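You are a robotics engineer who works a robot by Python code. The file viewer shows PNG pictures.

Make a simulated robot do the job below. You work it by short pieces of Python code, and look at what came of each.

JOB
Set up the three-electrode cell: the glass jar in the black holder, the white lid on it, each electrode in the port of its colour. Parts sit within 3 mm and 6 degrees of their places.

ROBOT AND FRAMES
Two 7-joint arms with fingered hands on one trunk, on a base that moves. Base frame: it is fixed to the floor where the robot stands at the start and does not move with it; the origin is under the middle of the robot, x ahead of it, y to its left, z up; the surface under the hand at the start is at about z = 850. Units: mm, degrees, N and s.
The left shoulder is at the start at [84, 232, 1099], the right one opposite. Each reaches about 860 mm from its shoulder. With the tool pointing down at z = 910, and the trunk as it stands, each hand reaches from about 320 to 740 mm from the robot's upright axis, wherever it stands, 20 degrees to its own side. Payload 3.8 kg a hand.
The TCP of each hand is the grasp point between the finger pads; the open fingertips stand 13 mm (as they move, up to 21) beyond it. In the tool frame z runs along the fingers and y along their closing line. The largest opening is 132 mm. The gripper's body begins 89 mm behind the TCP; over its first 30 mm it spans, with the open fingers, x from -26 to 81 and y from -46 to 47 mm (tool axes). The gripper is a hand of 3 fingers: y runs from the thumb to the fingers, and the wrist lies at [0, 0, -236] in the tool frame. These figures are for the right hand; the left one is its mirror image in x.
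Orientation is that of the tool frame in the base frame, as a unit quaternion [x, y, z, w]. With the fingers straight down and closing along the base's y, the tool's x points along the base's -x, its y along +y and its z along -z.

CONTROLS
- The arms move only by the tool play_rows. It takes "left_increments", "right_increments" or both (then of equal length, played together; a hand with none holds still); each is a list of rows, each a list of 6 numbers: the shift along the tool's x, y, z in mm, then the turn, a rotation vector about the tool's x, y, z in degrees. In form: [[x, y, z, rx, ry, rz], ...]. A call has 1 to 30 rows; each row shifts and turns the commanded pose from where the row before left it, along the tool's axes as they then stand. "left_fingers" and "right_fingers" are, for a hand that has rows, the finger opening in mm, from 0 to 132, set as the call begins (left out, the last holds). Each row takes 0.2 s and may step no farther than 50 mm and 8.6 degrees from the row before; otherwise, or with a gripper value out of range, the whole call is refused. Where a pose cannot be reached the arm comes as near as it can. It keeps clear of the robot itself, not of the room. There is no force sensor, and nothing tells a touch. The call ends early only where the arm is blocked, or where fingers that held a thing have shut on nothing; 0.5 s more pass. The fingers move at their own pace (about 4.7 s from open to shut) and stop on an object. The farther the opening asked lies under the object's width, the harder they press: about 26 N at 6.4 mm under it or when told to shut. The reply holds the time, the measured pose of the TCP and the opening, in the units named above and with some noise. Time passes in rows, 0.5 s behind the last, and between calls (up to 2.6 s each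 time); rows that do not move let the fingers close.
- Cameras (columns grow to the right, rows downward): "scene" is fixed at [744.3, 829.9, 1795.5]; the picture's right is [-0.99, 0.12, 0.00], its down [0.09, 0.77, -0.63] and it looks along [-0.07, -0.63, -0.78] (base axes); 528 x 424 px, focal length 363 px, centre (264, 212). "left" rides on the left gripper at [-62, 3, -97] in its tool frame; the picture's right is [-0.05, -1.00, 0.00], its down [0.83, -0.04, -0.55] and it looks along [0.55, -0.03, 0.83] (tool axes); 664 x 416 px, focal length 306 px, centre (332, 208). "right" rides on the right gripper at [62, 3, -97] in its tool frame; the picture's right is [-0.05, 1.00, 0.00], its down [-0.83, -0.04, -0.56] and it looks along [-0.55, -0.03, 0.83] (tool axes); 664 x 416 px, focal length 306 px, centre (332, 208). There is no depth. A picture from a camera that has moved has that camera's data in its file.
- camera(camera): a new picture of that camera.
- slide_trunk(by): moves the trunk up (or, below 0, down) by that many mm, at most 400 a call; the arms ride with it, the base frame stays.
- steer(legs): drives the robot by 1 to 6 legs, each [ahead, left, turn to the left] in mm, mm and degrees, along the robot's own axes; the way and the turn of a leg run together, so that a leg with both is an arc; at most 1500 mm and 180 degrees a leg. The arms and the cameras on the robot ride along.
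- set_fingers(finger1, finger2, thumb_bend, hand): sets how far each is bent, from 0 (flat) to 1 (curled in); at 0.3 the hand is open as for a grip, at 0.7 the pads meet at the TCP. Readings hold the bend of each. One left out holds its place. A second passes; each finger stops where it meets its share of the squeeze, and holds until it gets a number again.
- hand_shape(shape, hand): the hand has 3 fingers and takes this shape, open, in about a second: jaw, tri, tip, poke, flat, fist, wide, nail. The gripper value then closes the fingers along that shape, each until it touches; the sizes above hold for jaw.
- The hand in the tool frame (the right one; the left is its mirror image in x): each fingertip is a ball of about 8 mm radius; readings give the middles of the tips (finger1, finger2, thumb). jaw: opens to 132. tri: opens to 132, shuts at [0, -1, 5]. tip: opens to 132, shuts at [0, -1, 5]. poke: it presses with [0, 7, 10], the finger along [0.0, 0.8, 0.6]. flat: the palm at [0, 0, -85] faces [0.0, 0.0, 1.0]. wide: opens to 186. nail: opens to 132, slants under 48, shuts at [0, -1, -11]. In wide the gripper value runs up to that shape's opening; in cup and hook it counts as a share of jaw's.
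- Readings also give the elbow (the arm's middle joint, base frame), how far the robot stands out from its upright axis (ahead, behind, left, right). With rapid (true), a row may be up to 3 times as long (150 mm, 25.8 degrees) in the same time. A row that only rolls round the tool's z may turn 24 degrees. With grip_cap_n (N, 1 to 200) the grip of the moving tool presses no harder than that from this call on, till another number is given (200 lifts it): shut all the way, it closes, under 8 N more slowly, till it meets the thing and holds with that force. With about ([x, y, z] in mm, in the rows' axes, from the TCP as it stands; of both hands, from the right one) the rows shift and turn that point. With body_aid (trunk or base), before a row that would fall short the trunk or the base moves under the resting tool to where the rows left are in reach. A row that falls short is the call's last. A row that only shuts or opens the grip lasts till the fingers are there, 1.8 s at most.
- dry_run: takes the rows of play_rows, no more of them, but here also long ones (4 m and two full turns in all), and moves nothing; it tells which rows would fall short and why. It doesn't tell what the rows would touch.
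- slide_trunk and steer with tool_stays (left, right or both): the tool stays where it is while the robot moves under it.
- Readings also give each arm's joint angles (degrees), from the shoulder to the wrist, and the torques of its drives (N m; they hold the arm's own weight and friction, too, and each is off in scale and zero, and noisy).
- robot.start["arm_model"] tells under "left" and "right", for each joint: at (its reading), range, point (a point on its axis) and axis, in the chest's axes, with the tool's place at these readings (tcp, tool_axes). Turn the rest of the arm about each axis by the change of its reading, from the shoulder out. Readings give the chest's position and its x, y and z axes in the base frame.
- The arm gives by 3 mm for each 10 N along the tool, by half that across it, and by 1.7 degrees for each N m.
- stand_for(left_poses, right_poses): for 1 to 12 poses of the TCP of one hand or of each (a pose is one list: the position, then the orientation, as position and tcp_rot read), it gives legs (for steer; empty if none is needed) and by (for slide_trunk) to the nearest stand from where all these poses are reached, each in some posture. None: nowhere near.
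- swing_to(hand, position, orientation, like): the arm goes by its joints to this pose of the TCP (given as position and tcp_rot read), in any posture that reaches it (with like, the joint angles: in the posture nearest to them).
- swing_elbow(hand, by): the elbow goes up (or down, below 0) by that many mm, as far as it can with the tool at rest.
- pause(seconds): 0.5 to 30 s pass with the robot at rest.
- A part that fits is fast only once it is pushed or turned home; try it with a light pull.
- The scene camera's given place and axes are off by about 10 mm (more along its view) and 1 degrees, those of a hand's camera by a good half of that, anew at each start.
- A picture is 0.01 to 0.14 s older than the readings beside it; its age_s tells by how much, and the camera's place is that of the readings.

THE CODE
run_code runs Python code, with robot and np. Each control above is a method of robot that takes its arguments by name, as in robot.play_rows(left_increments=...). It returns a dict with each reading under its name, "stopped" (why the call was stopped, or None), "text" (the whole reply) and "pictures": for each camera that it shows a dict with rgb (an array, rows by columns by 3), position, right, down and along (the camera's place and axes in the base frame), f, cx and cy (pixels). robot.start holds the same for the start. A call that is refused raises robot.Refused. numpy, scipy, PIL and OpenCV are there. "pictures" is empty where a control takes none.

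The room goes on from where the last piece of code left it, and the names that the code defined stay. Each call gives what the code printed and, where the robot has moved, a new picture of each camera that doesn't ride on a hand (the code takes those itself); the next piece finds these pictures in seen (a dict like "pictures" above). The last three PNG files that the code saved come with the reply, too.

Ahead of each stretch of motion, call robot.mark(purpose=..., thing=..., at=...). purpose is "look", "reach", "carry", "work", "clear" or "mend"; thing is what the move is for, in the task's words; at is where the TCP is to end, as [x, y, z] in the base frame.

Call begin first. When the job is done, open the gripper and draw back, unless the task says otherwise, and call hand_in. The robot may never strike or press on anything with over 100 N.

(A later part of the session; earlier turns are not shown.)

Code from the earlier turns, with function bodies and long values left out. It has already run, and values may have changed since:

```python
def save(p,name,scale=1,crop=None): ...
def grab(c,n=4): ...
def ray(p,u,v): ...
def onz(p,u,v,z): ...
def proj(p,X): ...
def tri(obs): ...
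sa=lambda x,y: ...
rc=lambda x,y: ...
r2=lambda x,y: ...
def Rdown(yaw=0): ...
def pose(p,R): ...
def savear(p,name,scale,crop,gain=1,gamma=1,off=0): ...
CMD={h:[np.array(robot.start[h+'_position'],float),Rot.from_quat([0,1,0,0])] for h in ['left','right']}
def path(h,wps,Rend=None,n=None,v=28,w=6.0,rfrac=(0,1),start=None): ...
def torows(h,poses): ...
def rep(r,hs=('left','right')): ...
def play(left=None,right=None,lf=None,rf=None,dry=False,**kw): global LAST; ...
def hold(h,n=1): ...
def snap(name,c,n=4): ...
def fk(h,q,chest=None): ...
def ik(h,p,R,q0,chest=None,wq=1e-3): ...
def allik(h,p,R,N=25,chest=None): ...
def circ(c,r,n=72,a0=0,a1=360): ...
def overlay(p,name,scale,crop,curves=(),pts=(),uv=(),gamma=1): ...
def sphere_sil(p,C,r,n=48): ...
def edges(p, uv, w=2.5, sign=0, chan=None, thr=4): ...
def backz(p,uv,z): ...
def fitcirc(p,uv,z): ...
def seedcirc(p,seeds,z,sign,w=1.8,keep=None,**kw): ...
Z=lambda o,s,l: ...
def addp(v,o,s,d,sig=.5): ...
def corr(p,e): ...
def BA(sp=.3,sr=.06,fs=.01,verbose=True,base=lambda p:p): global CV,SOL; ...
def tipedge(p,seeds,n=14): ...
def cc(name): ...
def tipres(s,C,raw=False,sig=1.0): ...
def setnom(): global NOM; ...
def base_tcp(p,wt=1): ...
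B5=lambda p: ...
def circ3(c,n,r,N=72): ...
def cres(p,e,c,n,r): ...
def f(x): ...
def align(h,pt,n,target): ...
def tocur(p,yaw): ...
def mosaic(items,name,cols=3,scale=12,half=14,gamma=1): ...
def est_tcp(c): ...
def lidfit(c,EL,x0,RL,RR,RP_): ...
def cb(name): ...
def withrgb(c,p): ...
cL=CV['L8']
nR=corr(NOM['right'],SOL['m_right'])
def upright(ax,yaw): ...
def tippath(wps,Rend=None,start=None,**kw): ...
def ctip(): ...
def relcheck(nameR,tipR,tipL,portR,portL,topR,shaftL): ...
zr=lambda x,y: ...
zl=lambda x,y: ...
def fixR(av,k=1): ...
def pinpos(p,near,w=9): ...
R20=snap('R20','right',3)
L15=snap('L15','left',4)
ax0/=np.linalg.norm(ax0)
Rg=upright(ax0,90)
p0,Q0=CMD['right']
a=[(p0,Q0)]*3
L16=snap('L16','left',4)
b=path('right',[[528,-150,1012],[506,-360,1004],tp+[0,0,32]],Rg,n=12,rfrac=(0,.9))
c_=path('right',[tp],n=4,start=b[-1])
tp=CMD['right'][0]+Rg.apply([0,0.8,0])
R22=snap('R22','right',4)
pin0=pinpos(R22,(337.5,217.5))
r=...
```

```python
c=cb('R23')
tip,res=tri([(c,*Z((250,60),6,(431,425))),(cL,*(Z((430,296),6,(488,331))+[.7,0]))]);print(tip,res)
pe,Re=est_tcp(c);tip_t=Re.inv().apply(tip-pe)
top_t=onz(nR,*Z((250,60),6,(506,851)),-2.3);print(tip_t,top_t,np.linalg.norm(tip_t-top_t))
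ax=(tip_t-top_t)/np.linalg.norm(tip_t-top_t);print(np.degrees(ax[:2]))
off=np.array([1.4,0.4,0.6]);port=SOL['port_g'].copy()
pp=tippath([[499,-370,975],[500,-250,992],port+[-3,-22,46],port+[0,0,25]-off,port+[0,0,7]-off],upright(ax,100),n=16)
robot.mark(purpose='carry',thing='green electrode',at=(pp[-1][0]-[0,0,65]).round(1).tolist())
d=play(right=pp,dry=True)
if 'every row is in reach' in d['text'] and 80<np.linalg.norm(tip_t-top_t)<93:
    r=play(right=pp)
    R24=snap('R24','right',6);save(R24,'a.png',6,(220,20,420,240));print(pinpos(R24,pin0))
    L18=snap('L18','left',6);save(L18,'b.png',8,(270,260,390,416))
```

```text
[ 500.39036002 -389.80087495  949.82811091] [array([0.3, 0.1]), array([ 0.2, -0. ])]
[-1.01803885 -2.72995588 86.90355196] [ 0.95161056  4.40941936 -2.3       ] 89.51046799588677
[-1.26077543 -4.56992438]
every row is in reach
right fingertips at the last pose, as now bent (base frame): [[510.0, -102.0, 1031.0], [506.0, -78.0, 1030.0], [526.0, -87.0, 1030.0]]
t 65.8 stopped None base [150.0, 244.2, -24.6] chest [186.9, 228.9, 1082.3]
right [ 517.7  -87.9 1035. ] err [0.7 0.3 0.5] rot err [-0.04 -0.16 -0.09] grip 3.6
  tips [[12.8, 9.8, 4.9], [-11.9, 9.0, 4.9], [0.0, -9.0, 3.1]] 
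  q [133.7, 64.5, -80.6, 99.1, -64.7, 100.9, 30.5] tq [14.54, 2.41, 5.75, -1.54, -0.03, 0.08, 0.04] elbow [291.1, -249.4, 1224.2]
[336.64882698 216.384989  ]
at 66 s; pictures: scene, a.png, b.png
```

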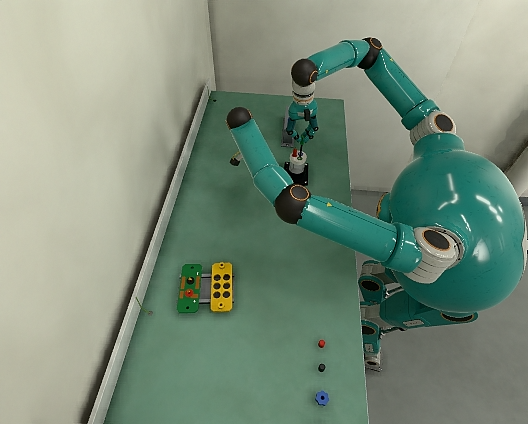

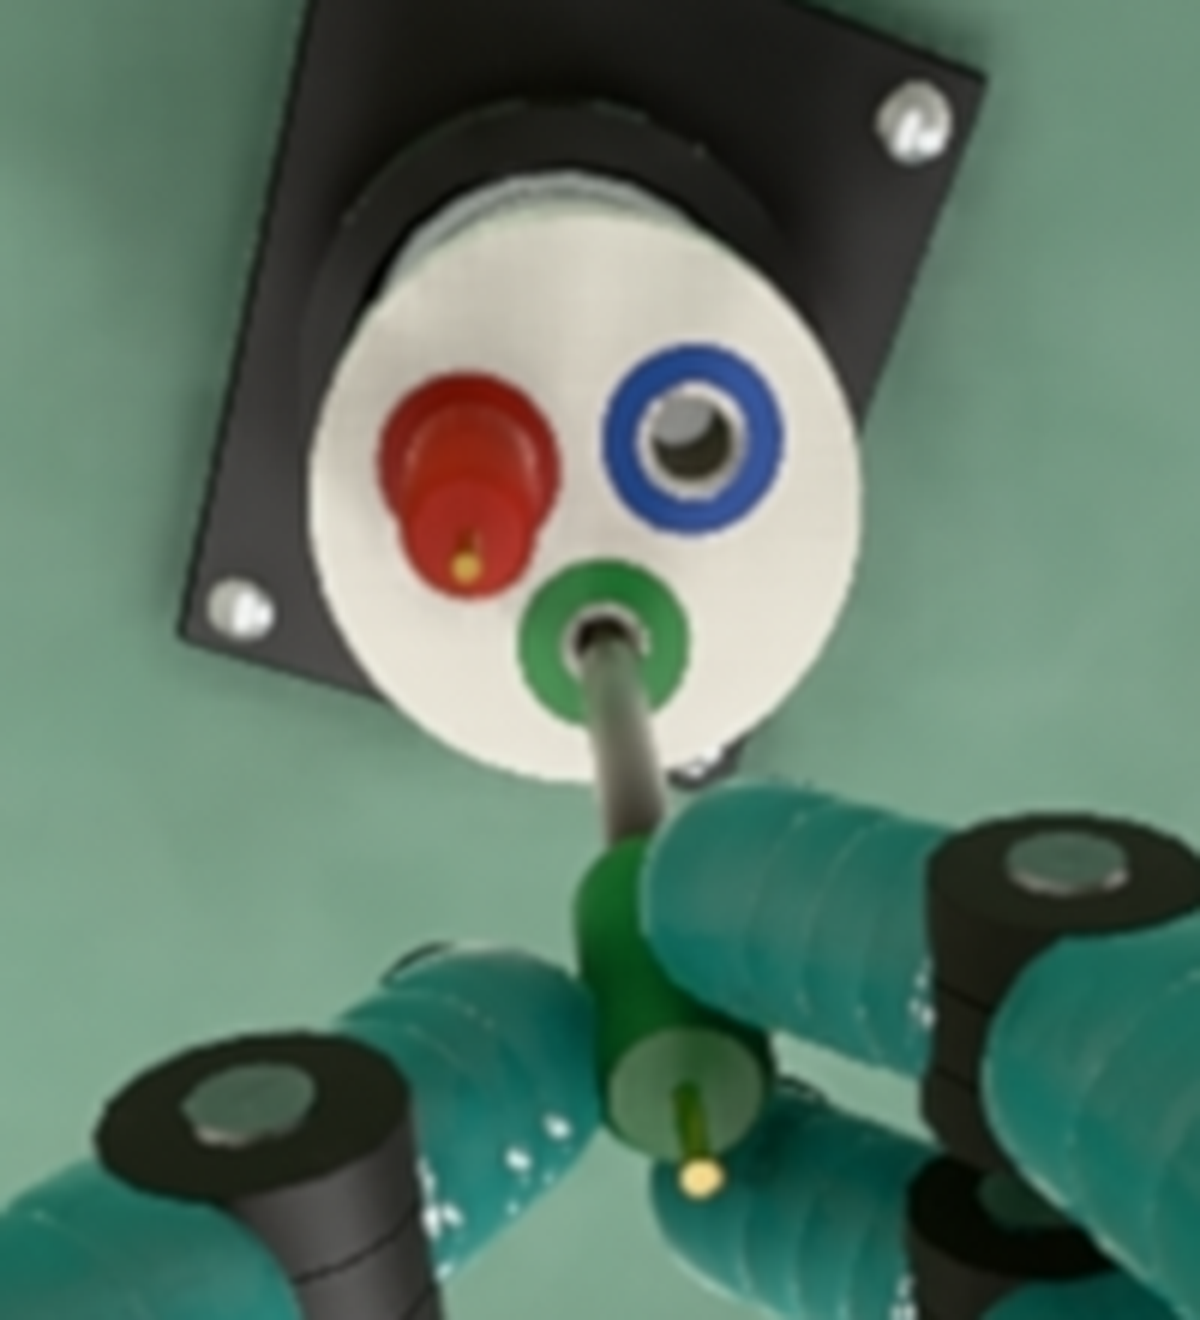

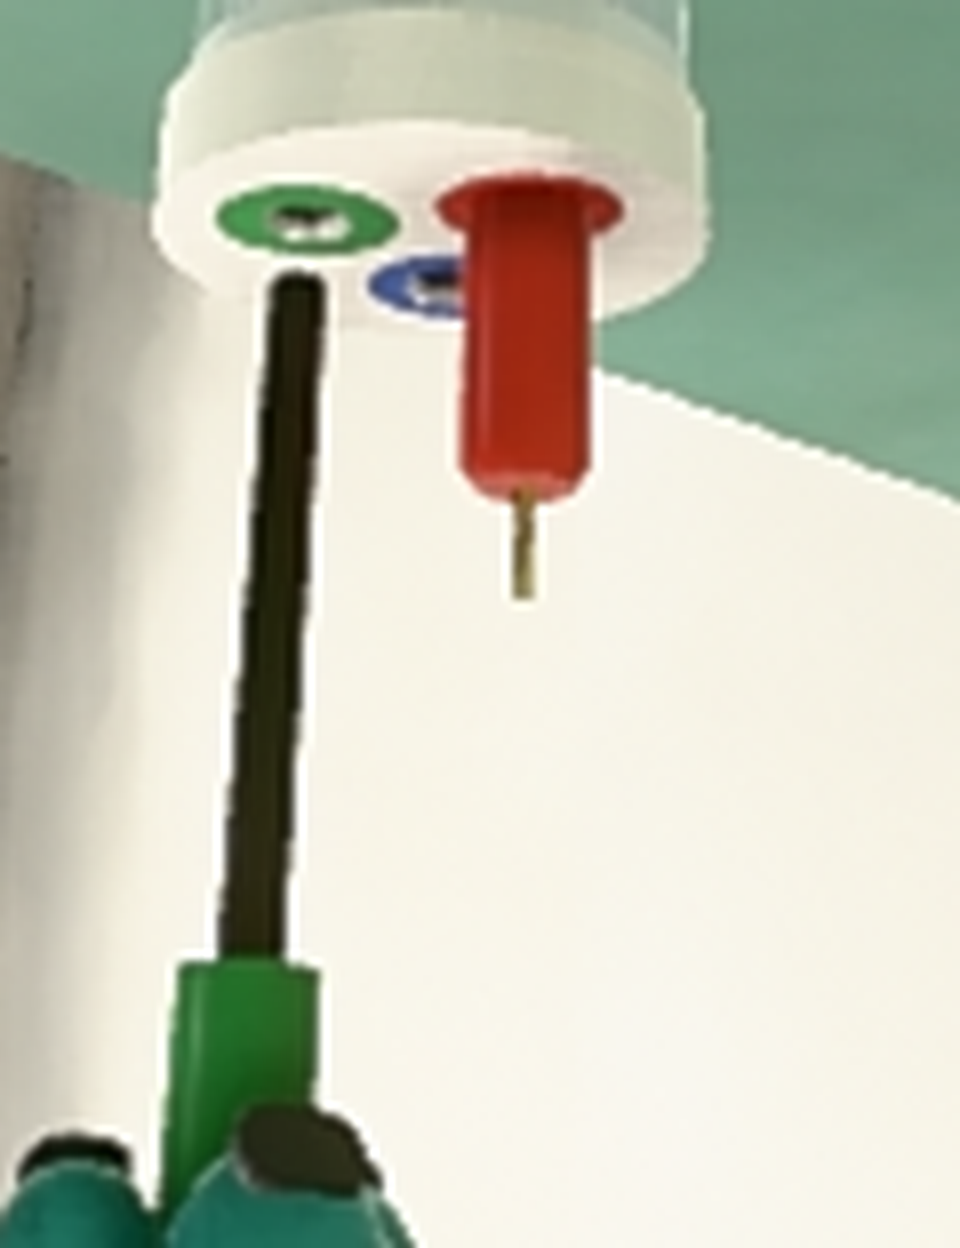

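```python
zr=lambda x,y:Z((220,20),6,(x,y))
dv,av=relcheck('R24',zr(611,665),zl(298,280),zr(604,643),zl(307,219),zr(686,1091),zl(252,950))
if np.linalg.norm(dv[:2])<1.0:
    t0=ctip()-dv
    a=tippath([t0+[0,0,2]],fixR(av),n=1)
    r=play(right=a+tippath([t0+[0,0,-9]],n=3,start=a[-1]))
    R25=snap('R25','right',3);pin1=pinpos(R25,pin0);print(pin1)
    if np.linalg.norm(pin1-pin0)<1.2:
        r=play(right=tippath([ctip()+[0,0,-52.5]],n=9))
    R26=snap('R26','right',4);print(pinpos(R26,pin0));save(R26,'a.png',4,(210,60,450,280))
    L19=snap('L19','left',6);save(L19,'b.png',6,(250,200,410,370))
```

```text
tip [513.77 -89.07 947.65] [array([0.3, 0.5]), array([ 0.4, -0.1])] port [514.23 -89.42 941.2 ] [array([0.3, 0.5]), array([ 0.5, -0.1])] 
tip-port [-0.46  0.35  6.45] tilt [-0.14 -0.19]
t 66.8 stopped None base [150.0, 244.2, -24.6] chest [186.9, 228.9, 1082.3]
right [ 518.7  -88.3 1019.7] err [1.  0.  0.7] rot err [ 0.16 -0.3   0.07] grip 3.6
  tips [[12.8, 9.8, 4.9], [-11.9, 9.0, 4.9], [0.0, -9.0, 3.1]] 
  q [132.3, 64.5, -81.0, 100.4, -65.8, 99.4, 31.0] tq [14.8, 3.34, 5.65, -1.72, -0.02, 0.06, 0.02] elbow [294.3, -251.5, 1218.6]
[336.52562212 216.57907834]
t 68.9 stopped None base [150.0, 244.2, -24.6] chest [185.3, 229.3, 1082.7]
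right [519.6 -87.6 965.8] err [ 1.9  0.7 -0.7] rot err [ 0.15 -0.3  -0.09] grip 3.6
  tips [[12.8, 9.8, 4.9], [-11.9, 9.0, 4.9], [0.0, -9.0, 3.1]] 
  q [128.1, 64.7, -84.0, 104.5, -69.7, 93.1, 32.2] tq [15.0, 2.79, 5.67, -1.41, 0.01, 0.13, 0.01] elbow [297.6, -259.9, 1200.7]
[336.632448   216.52360877]
at 69 s; pictures: scene, a.png, b.png
```

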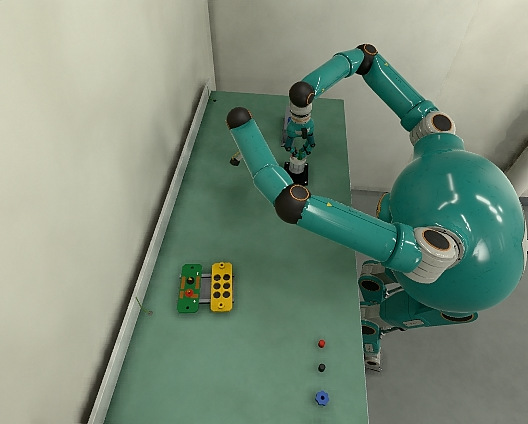

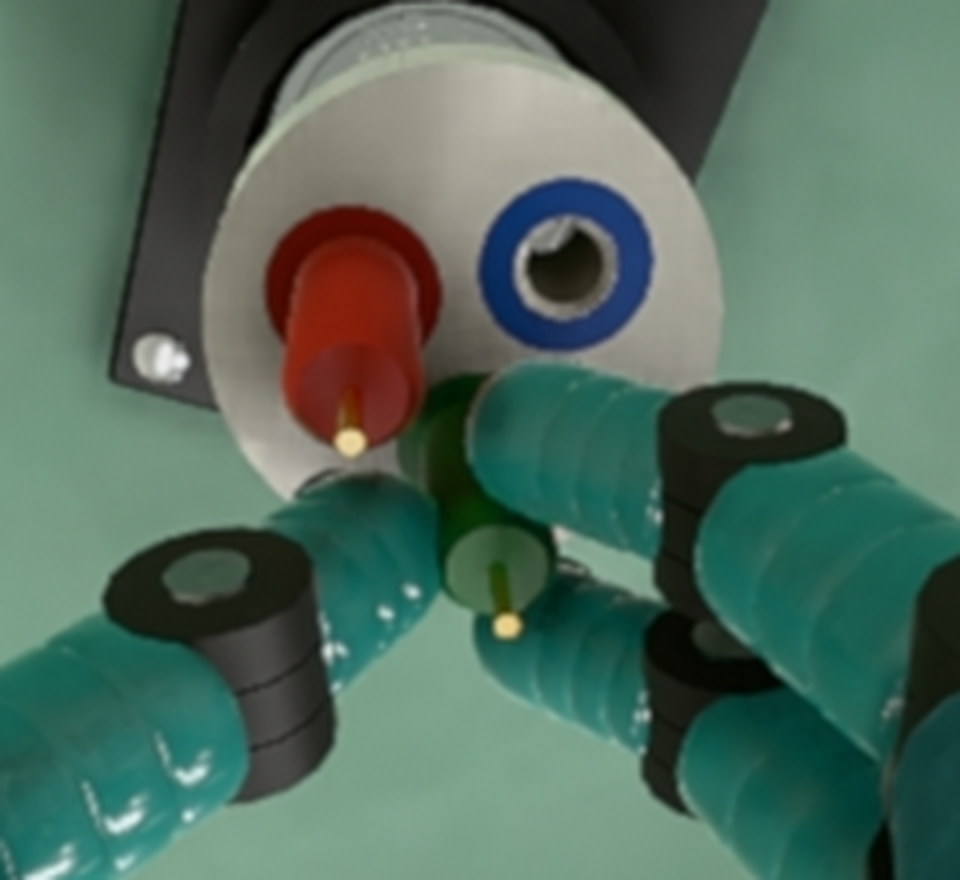

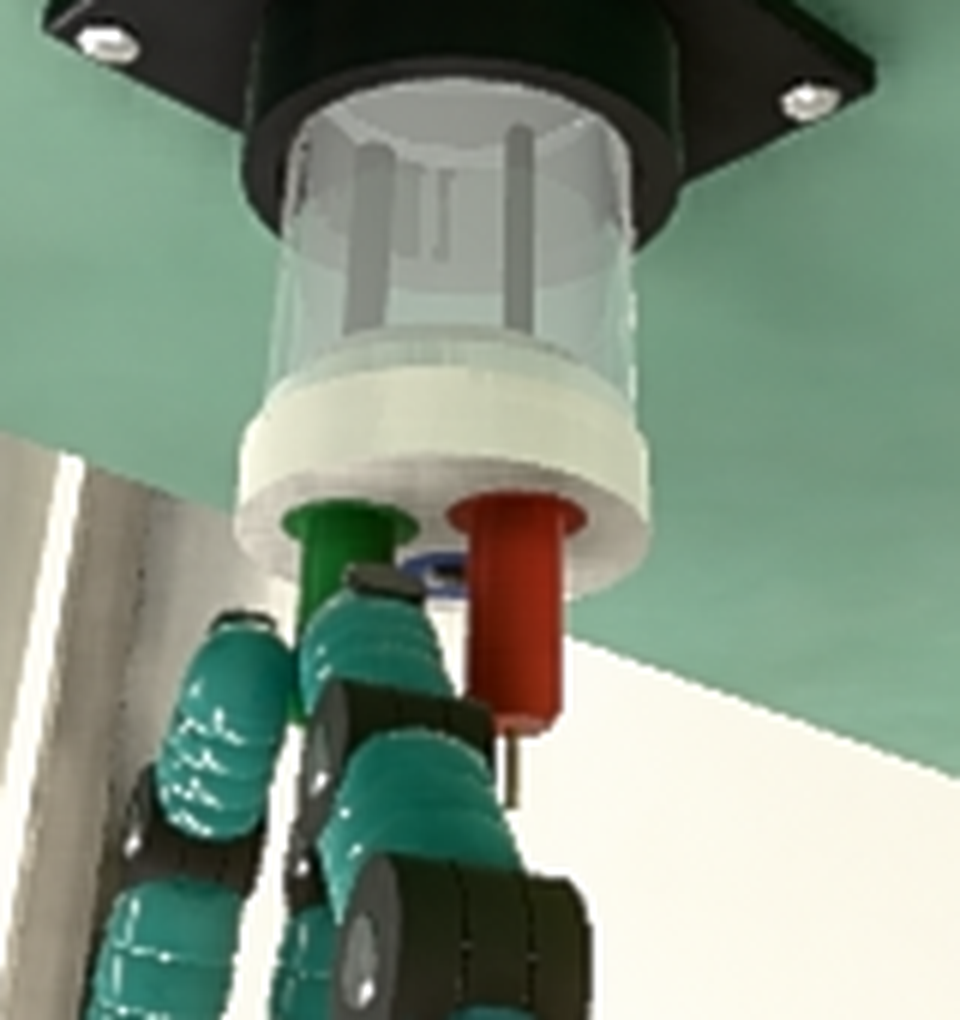

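```python
def onx(p,u,v,x):
    o,d=ray(p,u,v);return o+d*(x-o[0])/d[0]
for x in [9,10,11]:
    print(onx(nR,263.3,202.7,x).round(1),onx(nR,*Z((230,110),6,(1025,320)),12+x).round(1))
NB=[SOL['port_r'],SOL['port_g']];PB=SOL['port_b']
def clear(yaw,ztop,up,opn=0,rad=8,tilt=-.06):
    a=np.array([0,tilt,1]);a/=np.linalg.norm(a);R=upright(a,yaw)
    top=np.array([0.5,3.9,4.5]);top=top+a*(ztop-4.5);p=PB+[0,0,28+up]-R.apply(top);out=[]
    for t,j in [([12,9.6+opn,5],[12,29+opn,-10]),([-12,9.2+opn,5],[-12,29+opn,-10]),([0,-8.8-opn,3.5],[0,-27-opn,-12])]:
        X=p+R.apply(np.linspace(t,j,30));m=[]
        for n in NB:
            h=np.linalg.norm(X[:,:2]-n[:2],axis=1);z=X[:,2]-941.4
            m.append(min(np.hypot(np.maximum(h-6,0),np.maximum(z-27,0)).min(),np.hypot(np.maximum(h-5,0),np.maximum(z-28,0)).min(),np.hypot(h-1,np.maximum(z-38,0)).min())-rad)
        out.append(min(m))
    return np.round(out,1)
for yaw in [66,69,72,75,78,130,133,136]:
    print(yaw,[clear(yaw,0,up).tolist() for up in [0,3,6,9]],'open',clear(yaw,0,0,6),clear(yaw,0,4,6))
```

```text
[  9.  -20.4 -13.6] [ 21.   27.3 -12. ]
[ 10.  -19.9 -15.2] [ 22.   26.8 -14.1]
[ 11.  -19.5 -16.8] [ 23.   26.4 -16.2]
66 [[21.2, -2.6, -0.2], [21.2, -2.6, 0.3], [21.3, -2.1, 1.3], [21.7, -0.4, 2.7]] open [22.2  0.  -0.3] [22.2  0.  -0.3]
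69 [[21.2, -2.2, -1.2], [21.2, -2.2, -0.5], [21.3, -1.7, 0.7], [21.7, -0.1, 2.2]] open [22.7  0.9 -1.3] [22.7  0.9 -1.3]
72 [[21.0, -1.7, -2.1], [21.0, -1.7, -1.3], [21.1, -1.2, 0.1], [21.5, 0.3, 1.7]] open [23.1  1.8 -2.3] [23.1  1.8 -2.2]
75 [[20.8, -1.1, -3.0], [20.8, -1.1, -2.0], [20.9, -0.7, -0.5], [21.3, 0.7, 1.3]] open [23.5  2.6 -3.4] [23.5  2.7 -3.2]
78 [[20.5, -0.5, -3.9], [20.5, -0.5, -2.7], [20.6, -0.2, -1.0], [21.0, 1.2, 0.6]] open [23.8  3.5 -4.5] [23.8  3.5 -4.2]
130 [[12.7, 11.3, -2.5], [12.7, 11.3, -1.5], [12.8, 11.5, -0.0], [13.4, 12.1, 1.7]] open [18.7 17.3 -2.9] [18.7 17.3 -2.7]
133 [[12.1, 12.0, -2.4], [12.1, 12.0, -1.4], [12.2, 12.1, -0.0], [12.8, 12.7, 1.7]] open [18.1 18.  -2.7] [18.1 18.  -2.6]
136 [[11.5, 12.6, -3.3], [11.5, 12.6, -2.2], [11.6, 12.8, -0.6], [12.2, 13.3, 1.2]] open [17.5 18.6 -3.8] [17.5 18.6 -3.6]
at 69 s; pictures: none, as the robot has not moved
```

```python
p0,Q0=CMD['right']
robot.mark(purpose='clear',thing='green electrode',at=(p0+[0,0,38]).round(1).tolist())
r=play(right=[(p0,Q0)]*3+path('right',[p0+[0,0,38]],n=3),rf=20)
L20=snap('L20','left',4);save(L20,'a.png',5,(260,200,410,390))
ax0=np.array([0,-.04,1]);ax0/=np.linalg.norm(ax0)
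Rb=upright(ax0,71);tp=SOL['cap_b']-Rb.apply([0.3,4.3,-0.8])-[1.4,-0.8,0.2];print(tp)
robot.mark(purpose='reach',thing='blue electrode',at=tp.round(1).tolist())
b=path('right',[[518,-130,1012],[520,-275,1004],tp+[0,0,32]],Rb,n=10,rfrac=(0.05,.9))
c_=path('right',[tp],n=4,start=b[-1])
if not r['stopped'] and r['right_grip_width']>17:
    r=play(right=b+c_)
    R27=snap('R27','right',6);save(R27,'b.png',6,(230,110,430,280));print(pinpos(R27,(337,215)))
```

```text
t 71.2 stopped None base [150.0, 244.2, -24.6] chest [185.3, 229.3, 1082.7]
right [ 518.8  -87.5 1005.7] err [1.1 0.8 1.2] rot err [ 0.16 -0.3   0.07] grip 21.8
  tips [[12.1, 19.0, 5.4], [-11.5, 18.6, 4.7], [-0.1, -18.6, 3.5]] 
  q [131.1, 64.8, -81.8, 101.8, -66.8, 97.5, 31.3] tq [14.93, 2.64, 5.66, -1.89, 0.0, 0.15, 0.0] elbow [293.8, -254.1, 1213.1]
[ 519.90119956 -302.74880971  950.38380585]
t 74.4 stopped None base [150.0, 244.2, -24.6] chest [185.7, 228.5, 1081.1]
right [ 522.  -301.7  950.5] err [2.1 1.  0.1] rot err [-0.05  0.02  0.2 ] grip 21.8
  tips [[12.1, 19.0, 5.4], [-11.5, 18.6, 4.7], [-0.1, -18.6, 3.5]] 
  q [121.4, 77.8, -88.2, 80.8, -73.5, 92.5, 22.8] tq [14.84, 3.65, 5.9, -1.01, -0.02, 0.02, 0.05] elbow [232.4, -297.0, 1178.3]
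[335.97021066 213.2417709 ]
at 74 s; pictures: scene, a.png, b.png
```

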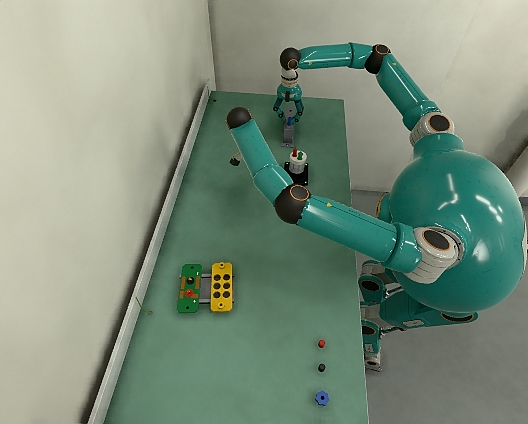

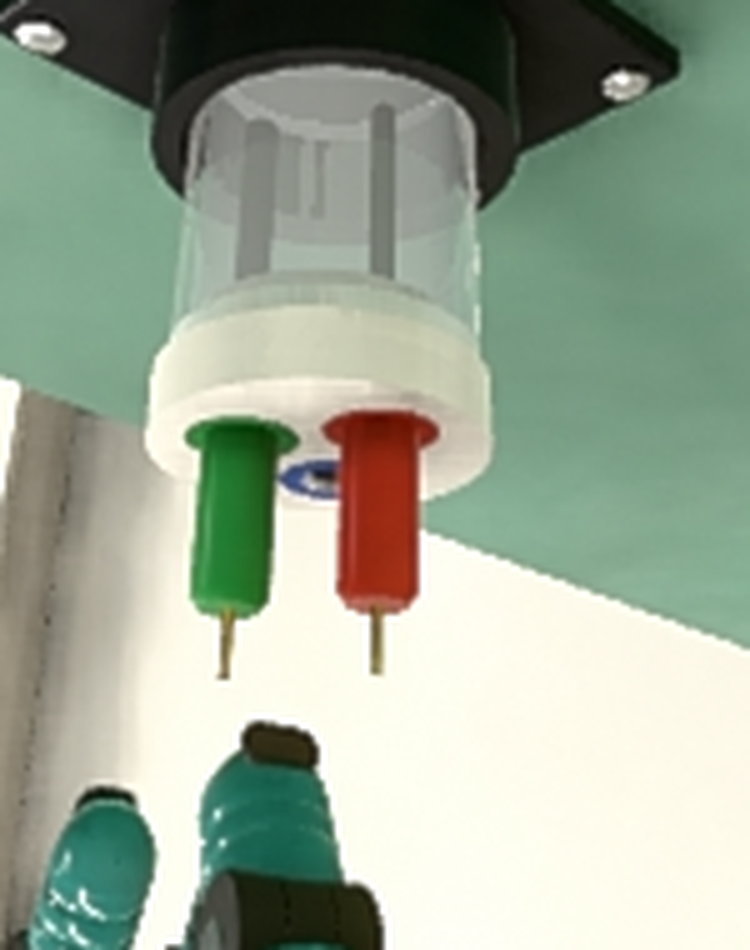

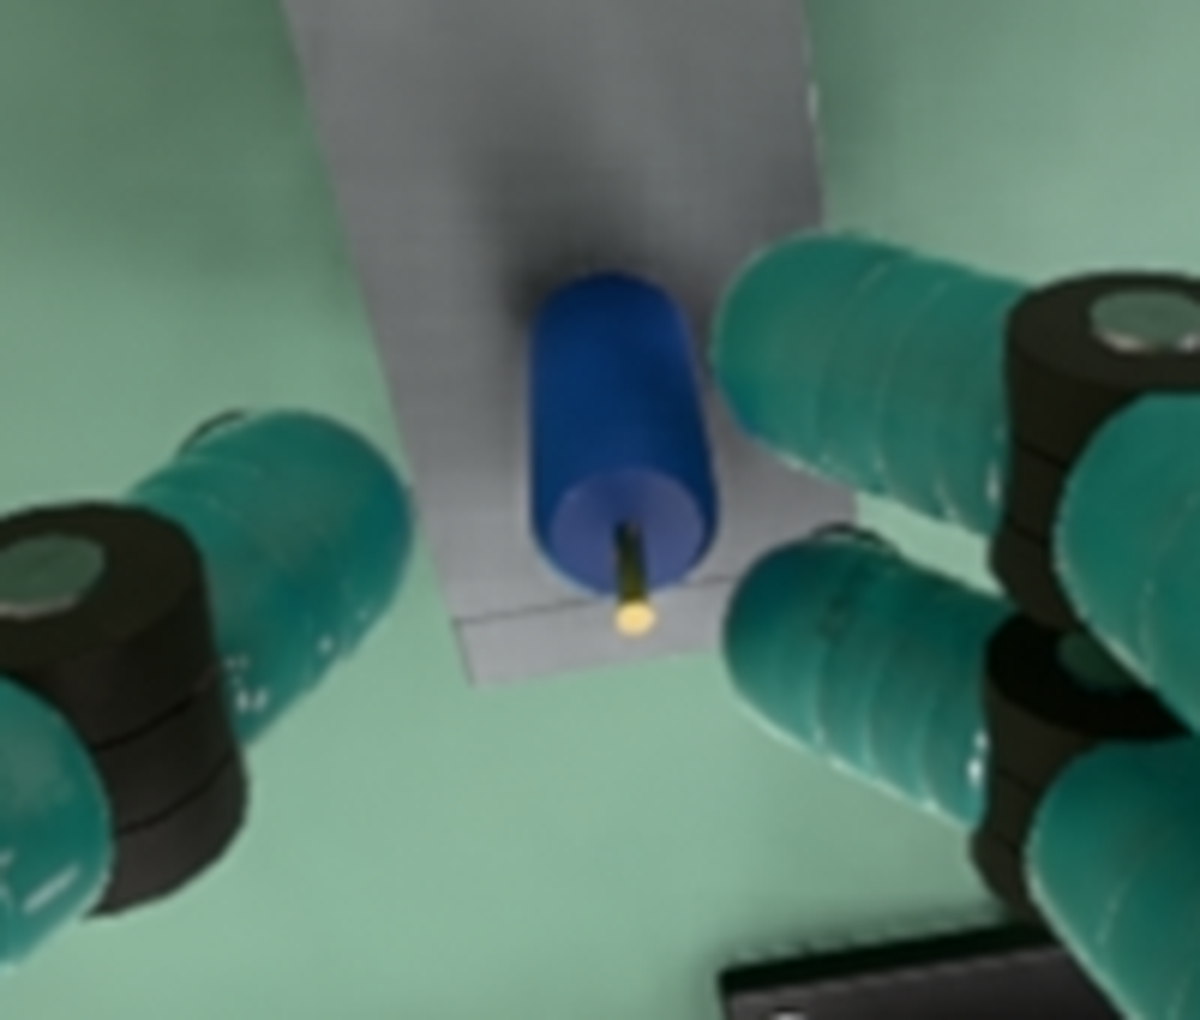

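```python
print(onz(nR,*Z((230,110),6,(628,528)),-0.9))
tp=CMD['right'][0]+Rb.apply([1.1,0.3,0])
r=play(right=[(tp,Rb)]*6,rf=0,grip_cap_n=6)
R28=snap('R28','right',4);save(R28,'a.png',4,(230,110,430,280));pin0=pinpos(R28,(336,214));print(pin0,r['right_bend'])
if r['right_grip_width']<5 and np.linalg.norm(pin0-[336,214.5])<4:
    robot.mark(purpose='carry',thing='blue electrode',at=[511,-113,968])
    r=play(right=path('right',[CMD['right'][0]+[0,0,88]],n=10))
    R29=snap('R29','right',6);save(R29,'b.png',6,(250,60,430,260));print(pinpos(R29,pin0))
    L21=snap('L21','left',6);savear(L21,'c.png',8,(430,296,540,416),gamma=2)
```

```text
[ 1.86414448  4.59765709 -0.9       ]
t 75.7 stopped None base [150.0, 244.2, -24.6] chest [185.8, 228.5, 1081.1]
right [ 521.8 -303.8  951.2] err [ 2.5 -0.1  0.8] rot err [-0.05  0.02  0.2 ] grip 4.0
  tips [[11.7, 9.1, 5.0], [-12.2, 9.8, 5.1], [0.1, -9.0, 3.9]] 
  q [121.4, 78.0, -88.2, 80.9, -73.5, 92.6, 22.7] tq [14.34, 2.93, 5.95, -1.24, -0.02, 0.09, -0.01] elbow [232.6, -300.0, 1176.7]
[335.68220459 216.11235477] [0.69, 0.69, 0.69]
t 78.2 stopped None base [150.0, 244.2, -24.6] chest [185.7, 228.5, 1081.1]
right [ 521.4 -302.6 1038.7] err [2.1 1.1 0.3] rot err [-0.05  0.02  0.2 ] grip 4.0
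  tips [[11.7, 9.1, 5.0], [-12.2, 9.8, 5.1], [0.1, -9.0, 3.9]] 
  q [129.0, 76.0, -84.8, 73.2, -72.4, 104.2, 20.6] tq [15.35, 1.48, 5.66, -1.48, 0.0, 0.19, -0.04] elbow [238.9, -284.6, 1203.3]
[336.56259987 216.1757214 ]
at 78 s; pictures: scene, a.png, b.png, c.png
```

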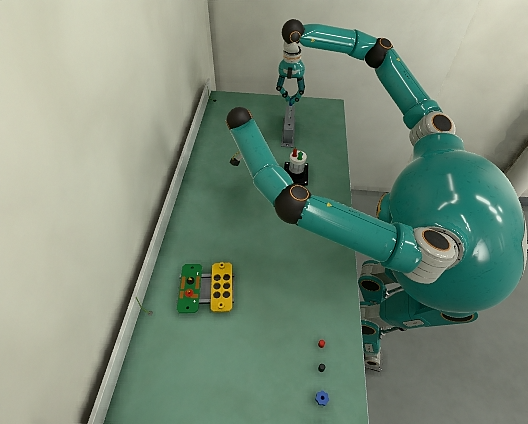

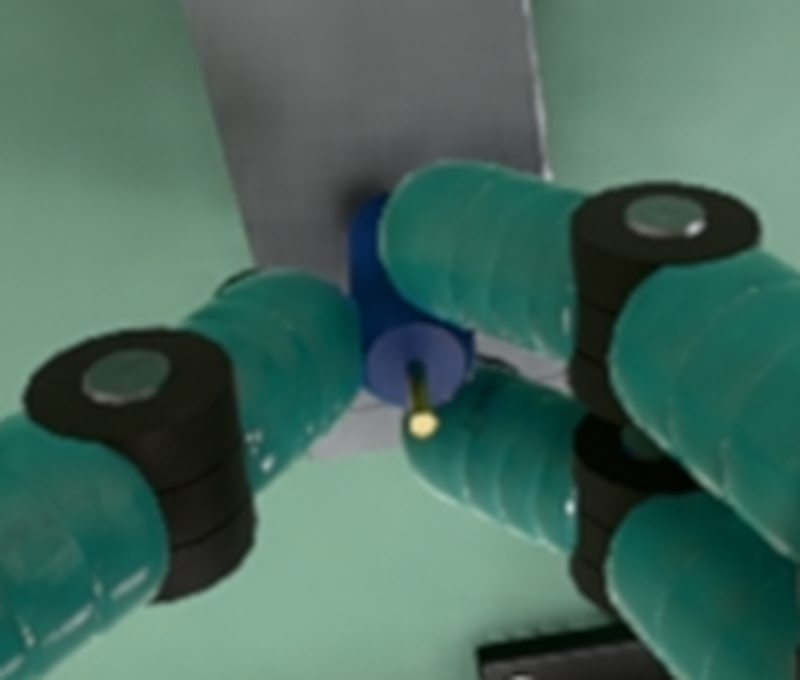

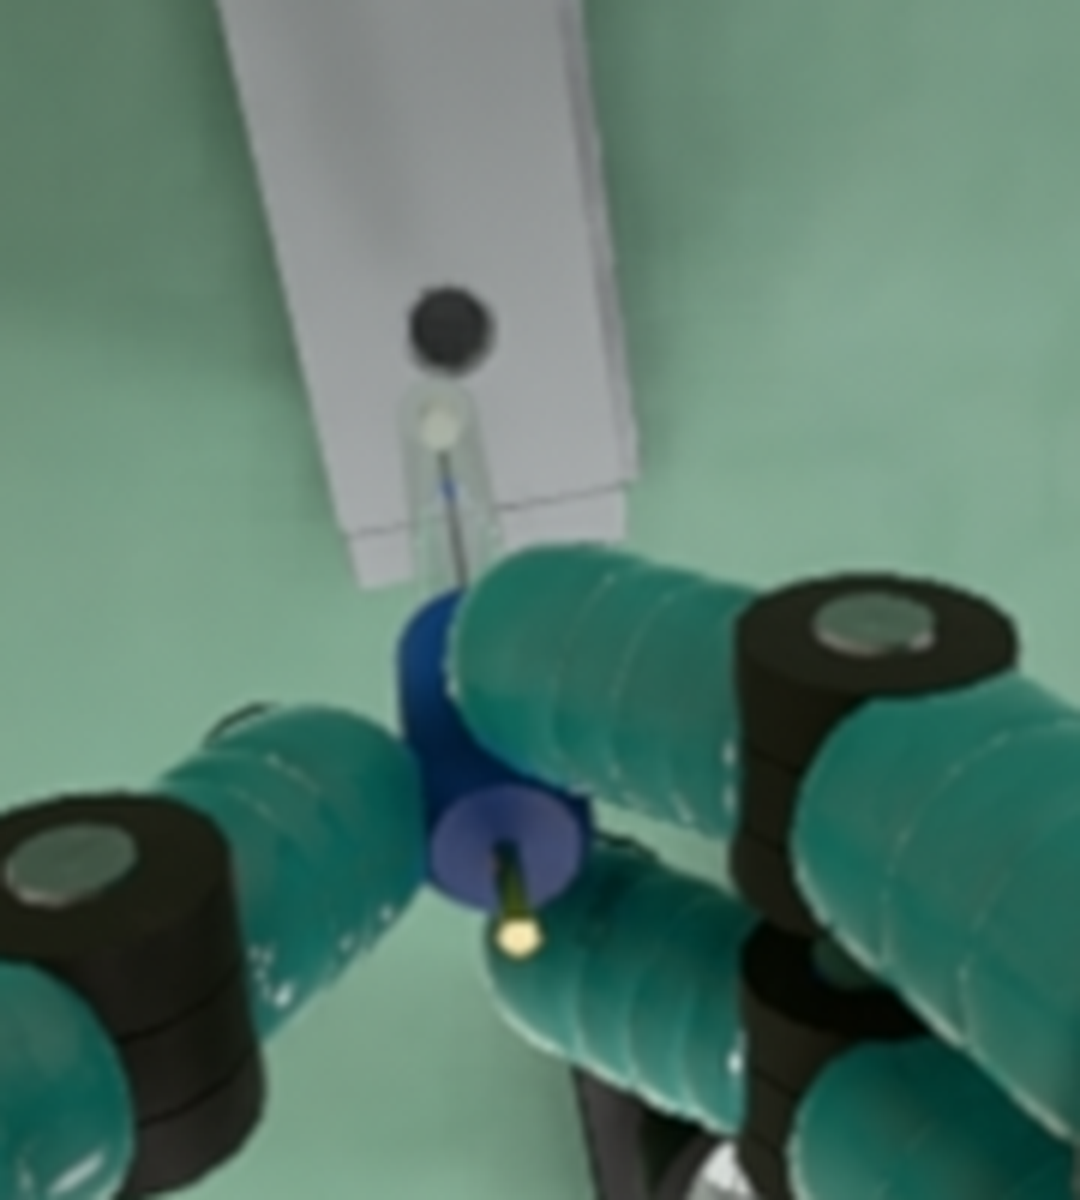

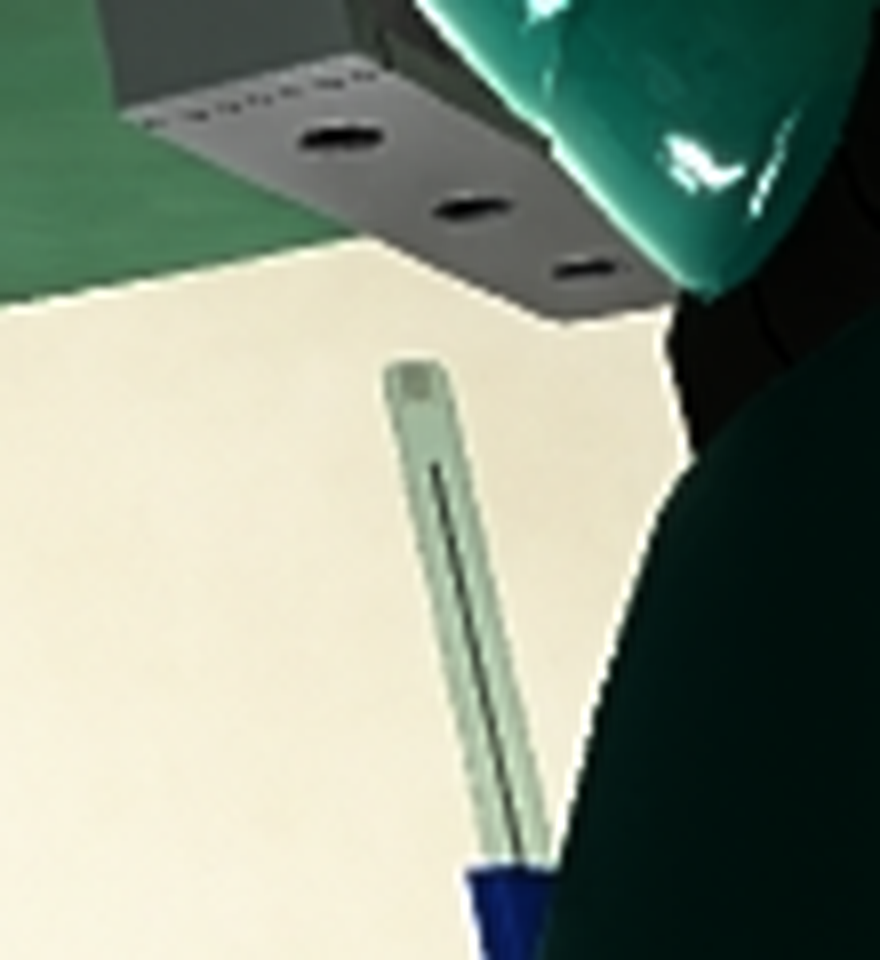

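```python
c=cb('R29');pin0=pinpos(R29,pin0)
tip,res=tri([(c,*Z((250,60),6,(438,414))),(cL,*(Z((430,296),8,(413,364))+[.4,0]))]);print(tip,res)
pe,Re=est_tcp(c);tip_t=Re.inv().apply(tip-pe)
top_t=onz(nR,*Z((250,60),6,(507,848)),-0.7);print(tip_t,top_t,np.linalg.norm(tip_t-top_t))
ax=(tip_t-top_t)/np.linalg.norm(tip_t-top_t);print(np.degrees(ax[:2]))
off=np.array([1.5,0.7,0.6]);port=SOL['port_b'].copy()
pp=tippath([[516,-280,966],[508,-200,978],port+[-3,-18,31],port+[0,0,18]-off,port+[0,0,7]-off],upright(ax,71),n=12)
robot.mark(purpose='carry',thing='blue electrode',at=(pp[-1][0]-[0,0,67]).round(1).tolist())
d=play(right=pp,dry=True)
if 'every row is in reach' in d['text'] and 80<np.linalg.norm(tip_t-top_t)<93:
    r=play(right=pp)
    R30=snap('R30','right',6);save(R30,'a.png',7,(230,70,390,240));print(pinpos(R30,pin0))
    L22=snap('L22','left',6);savear(L22,'b.png',8,(270,260,390,416),gamma=2)
```

```text
[ 519.48106937 -302.33367205  954.35395684] [array([0.1, 0. ]), array([ 0.1, -0. ])]
[ 1.02650747 -1.89000184 84.54948078] [ 0.1765764   4.45537023 -0.7       ] 85.48953212214825
[ 0.56963071 -4.25271995]
every row is in reach
right fingertips at the last pose, as now bent (base frame): [[498.0, -123.0, 1028.0], [505.0, -100.0, 1029.0], [519.0, -117.0, 1028.0]]
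t 80.9 stopped None base [150.0, 244.2, -24.6] chest [185.8, 228.5, 1080.8]
right [ 511.1 -114.1 1032.7] err [1.1 0.  0.4] rot err [ 0.01 -0.22  0.26] grip 1.8
  tips [[11.7, 9.1, 5.0], [-12.2, 9.8, 5.1], [0.7, -10.4, 4.0]] 
  q [134.4, 69.8, -83.6, 98.9, -62.3, 98.1, 53.5] tq [14.1, 2.41, 5.63, -1.79, -0.01, 0.02, 0.04] elbow [266.3, -262.9, 1225.1]
[333.39919355 215.93996416]
at 81 s; pictures: scene, a.png, b.png
```

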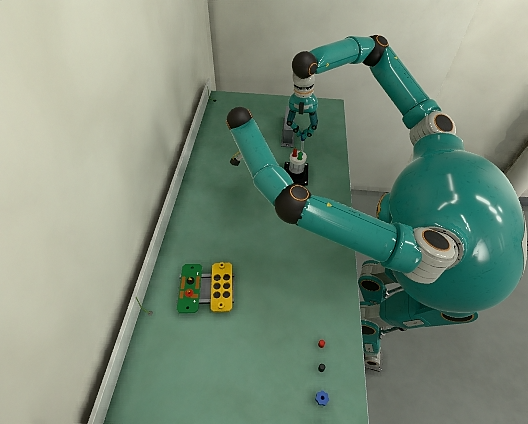

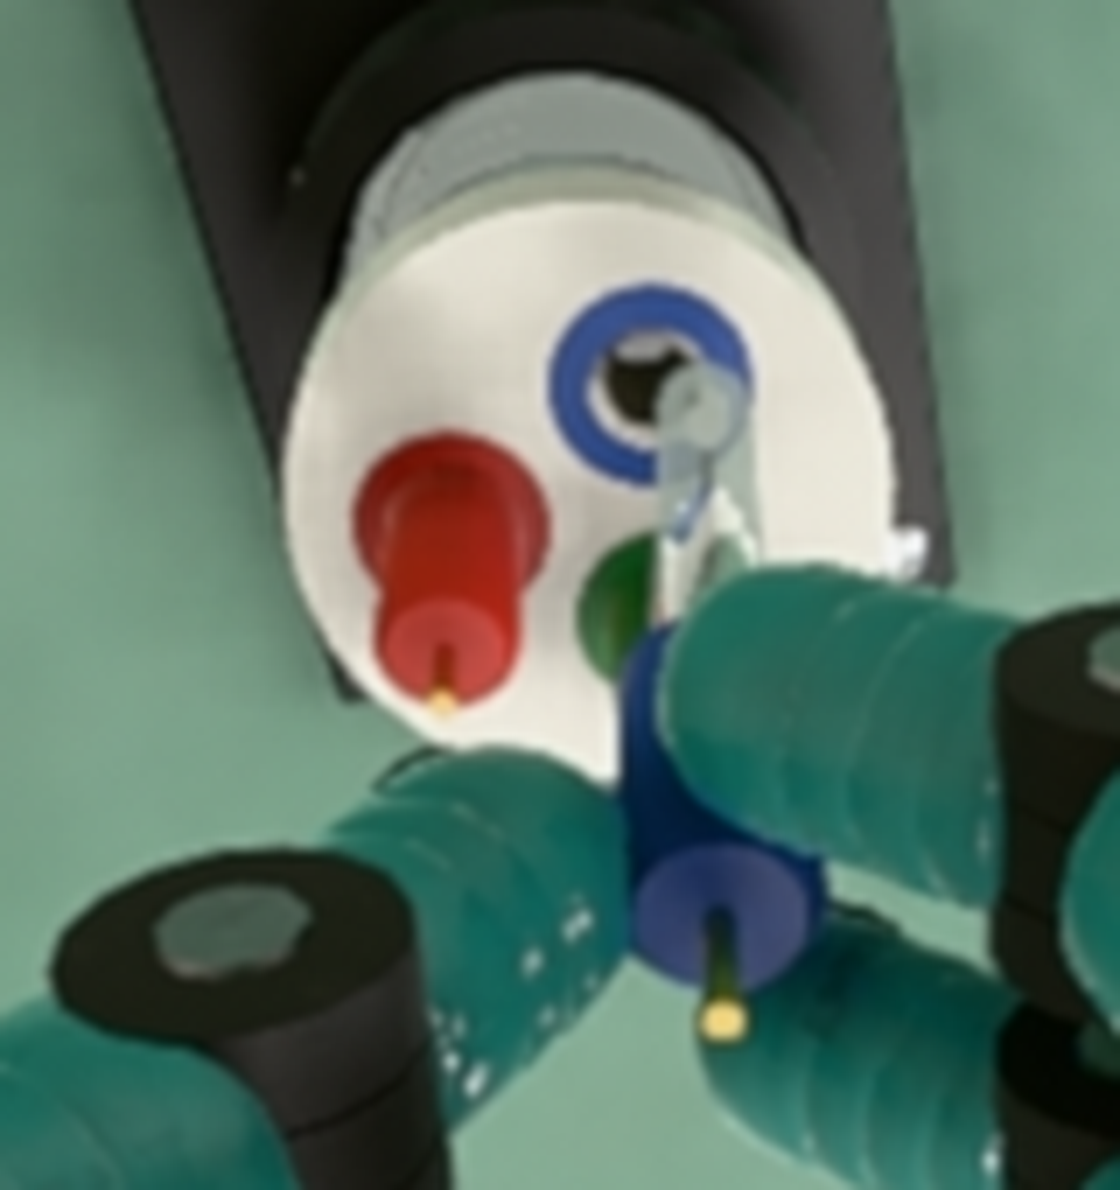

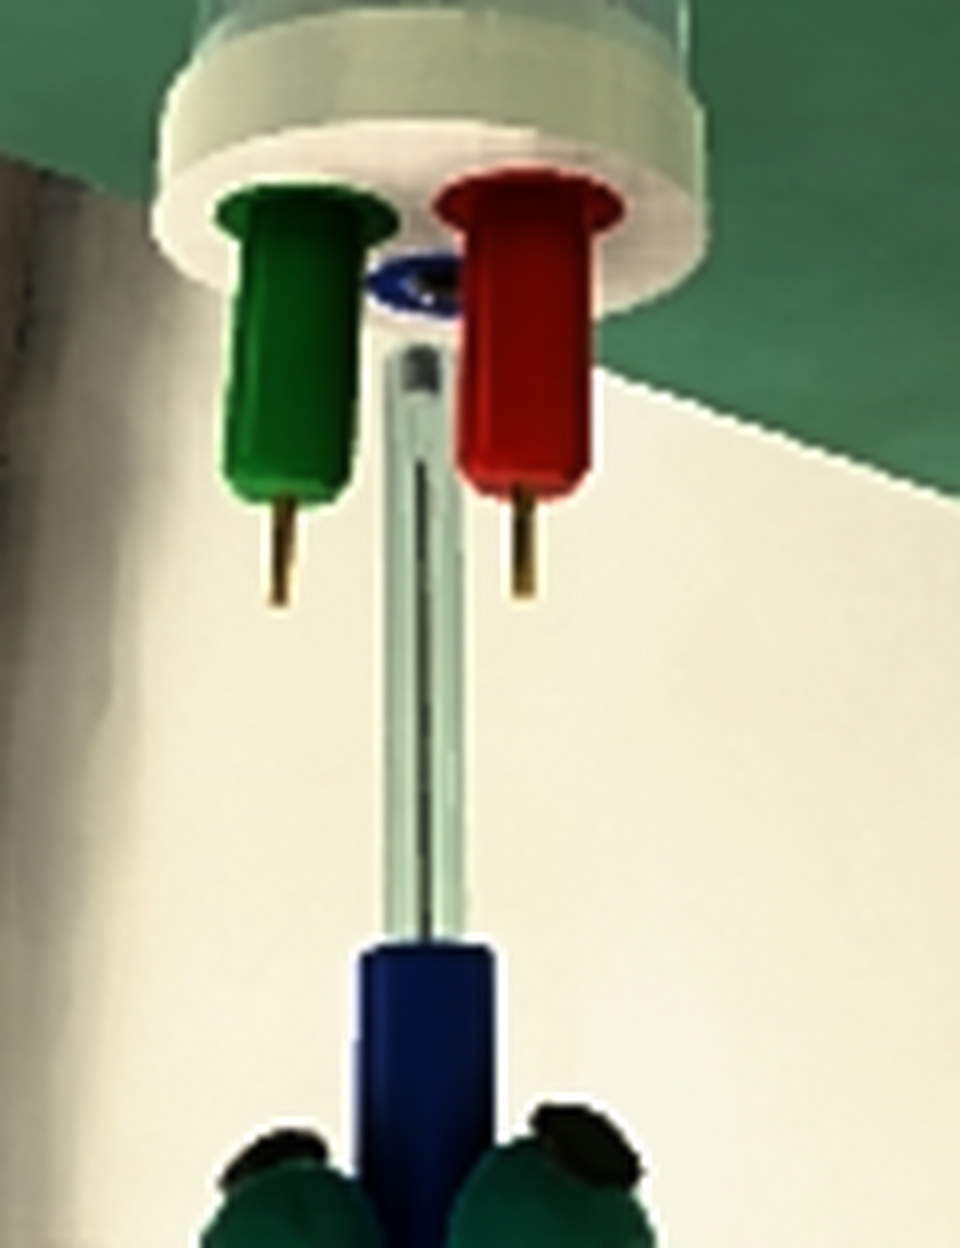

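```python
zr=lambda x,y:Z((230,70),7,(x,y))
dv,av=relcheck('R30',zr(701,408),zl(423,353),zr(650,386),zl(452,285),zr(720,913),zl(426,935))
c=cb('R30');pe,Re=est_tcp(c)
tip_t=Re.inv().apply(tri([(c,*zr(701,408)),(cL,*zl(423,353))])[0]-pe);print(tip_t,np.degrees(Re.inv().apply(-av)[:2]))
pin0=pinpos(R30,pin0)
r=play(right=tippath([ctip()-dv+[0,0,3.0]],fixR(av),n=3))
R31=snap('R31','right',6);save(R31,'a.png',7,(230,70,390,240));print(pinpos(R31,pin0),r['right_bend'])
L23=snap('L23','left',6);savear(L23,'b.png',8,(270,260,390,416),gamma=1.5)
```

```text
tip [ 502.55 -110.33  947.79] [array([-0., -0.]), array([-0.,  0.])] port [ 506.49 -111.62  941.05] [array([0.2, 0.2]), array([ 0.2, -0. ])] 
tip-port [-3.94  1.29  6.74] tilt [ 3.01 -1.06]
[ 0.77880579  2.51781487 86.07546813] [ 0.62235485 -0.82892522]
t 81.7 stopped None base [150.0, 244.2, -24.6] chest [185.7, 228.4, 1080.8]
right [ 509.8 -112.7 1030. ] err [0.3 1.1 1.1] rot err [ 0.1  -0.    0.18] grip 2.6
  tips [[11.7, 9.1, 5.0], [-12.2, 9.8, 5.1], [0.0, -8.8, 3.5]] 
  q [134.3, 71.5, -83.2, 102.3, -64.2, 95.8, 54.9] tq [14.34, 2.4, 5.74, -1.75, -0.05, -0.04, 0.04] elbow [257.9, -269.1, 1225.4]
[335.15942847 215.70898115] [0.69, 0.69, 0.7]
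at 82 s; pictures: scene, a.png, b.png
```

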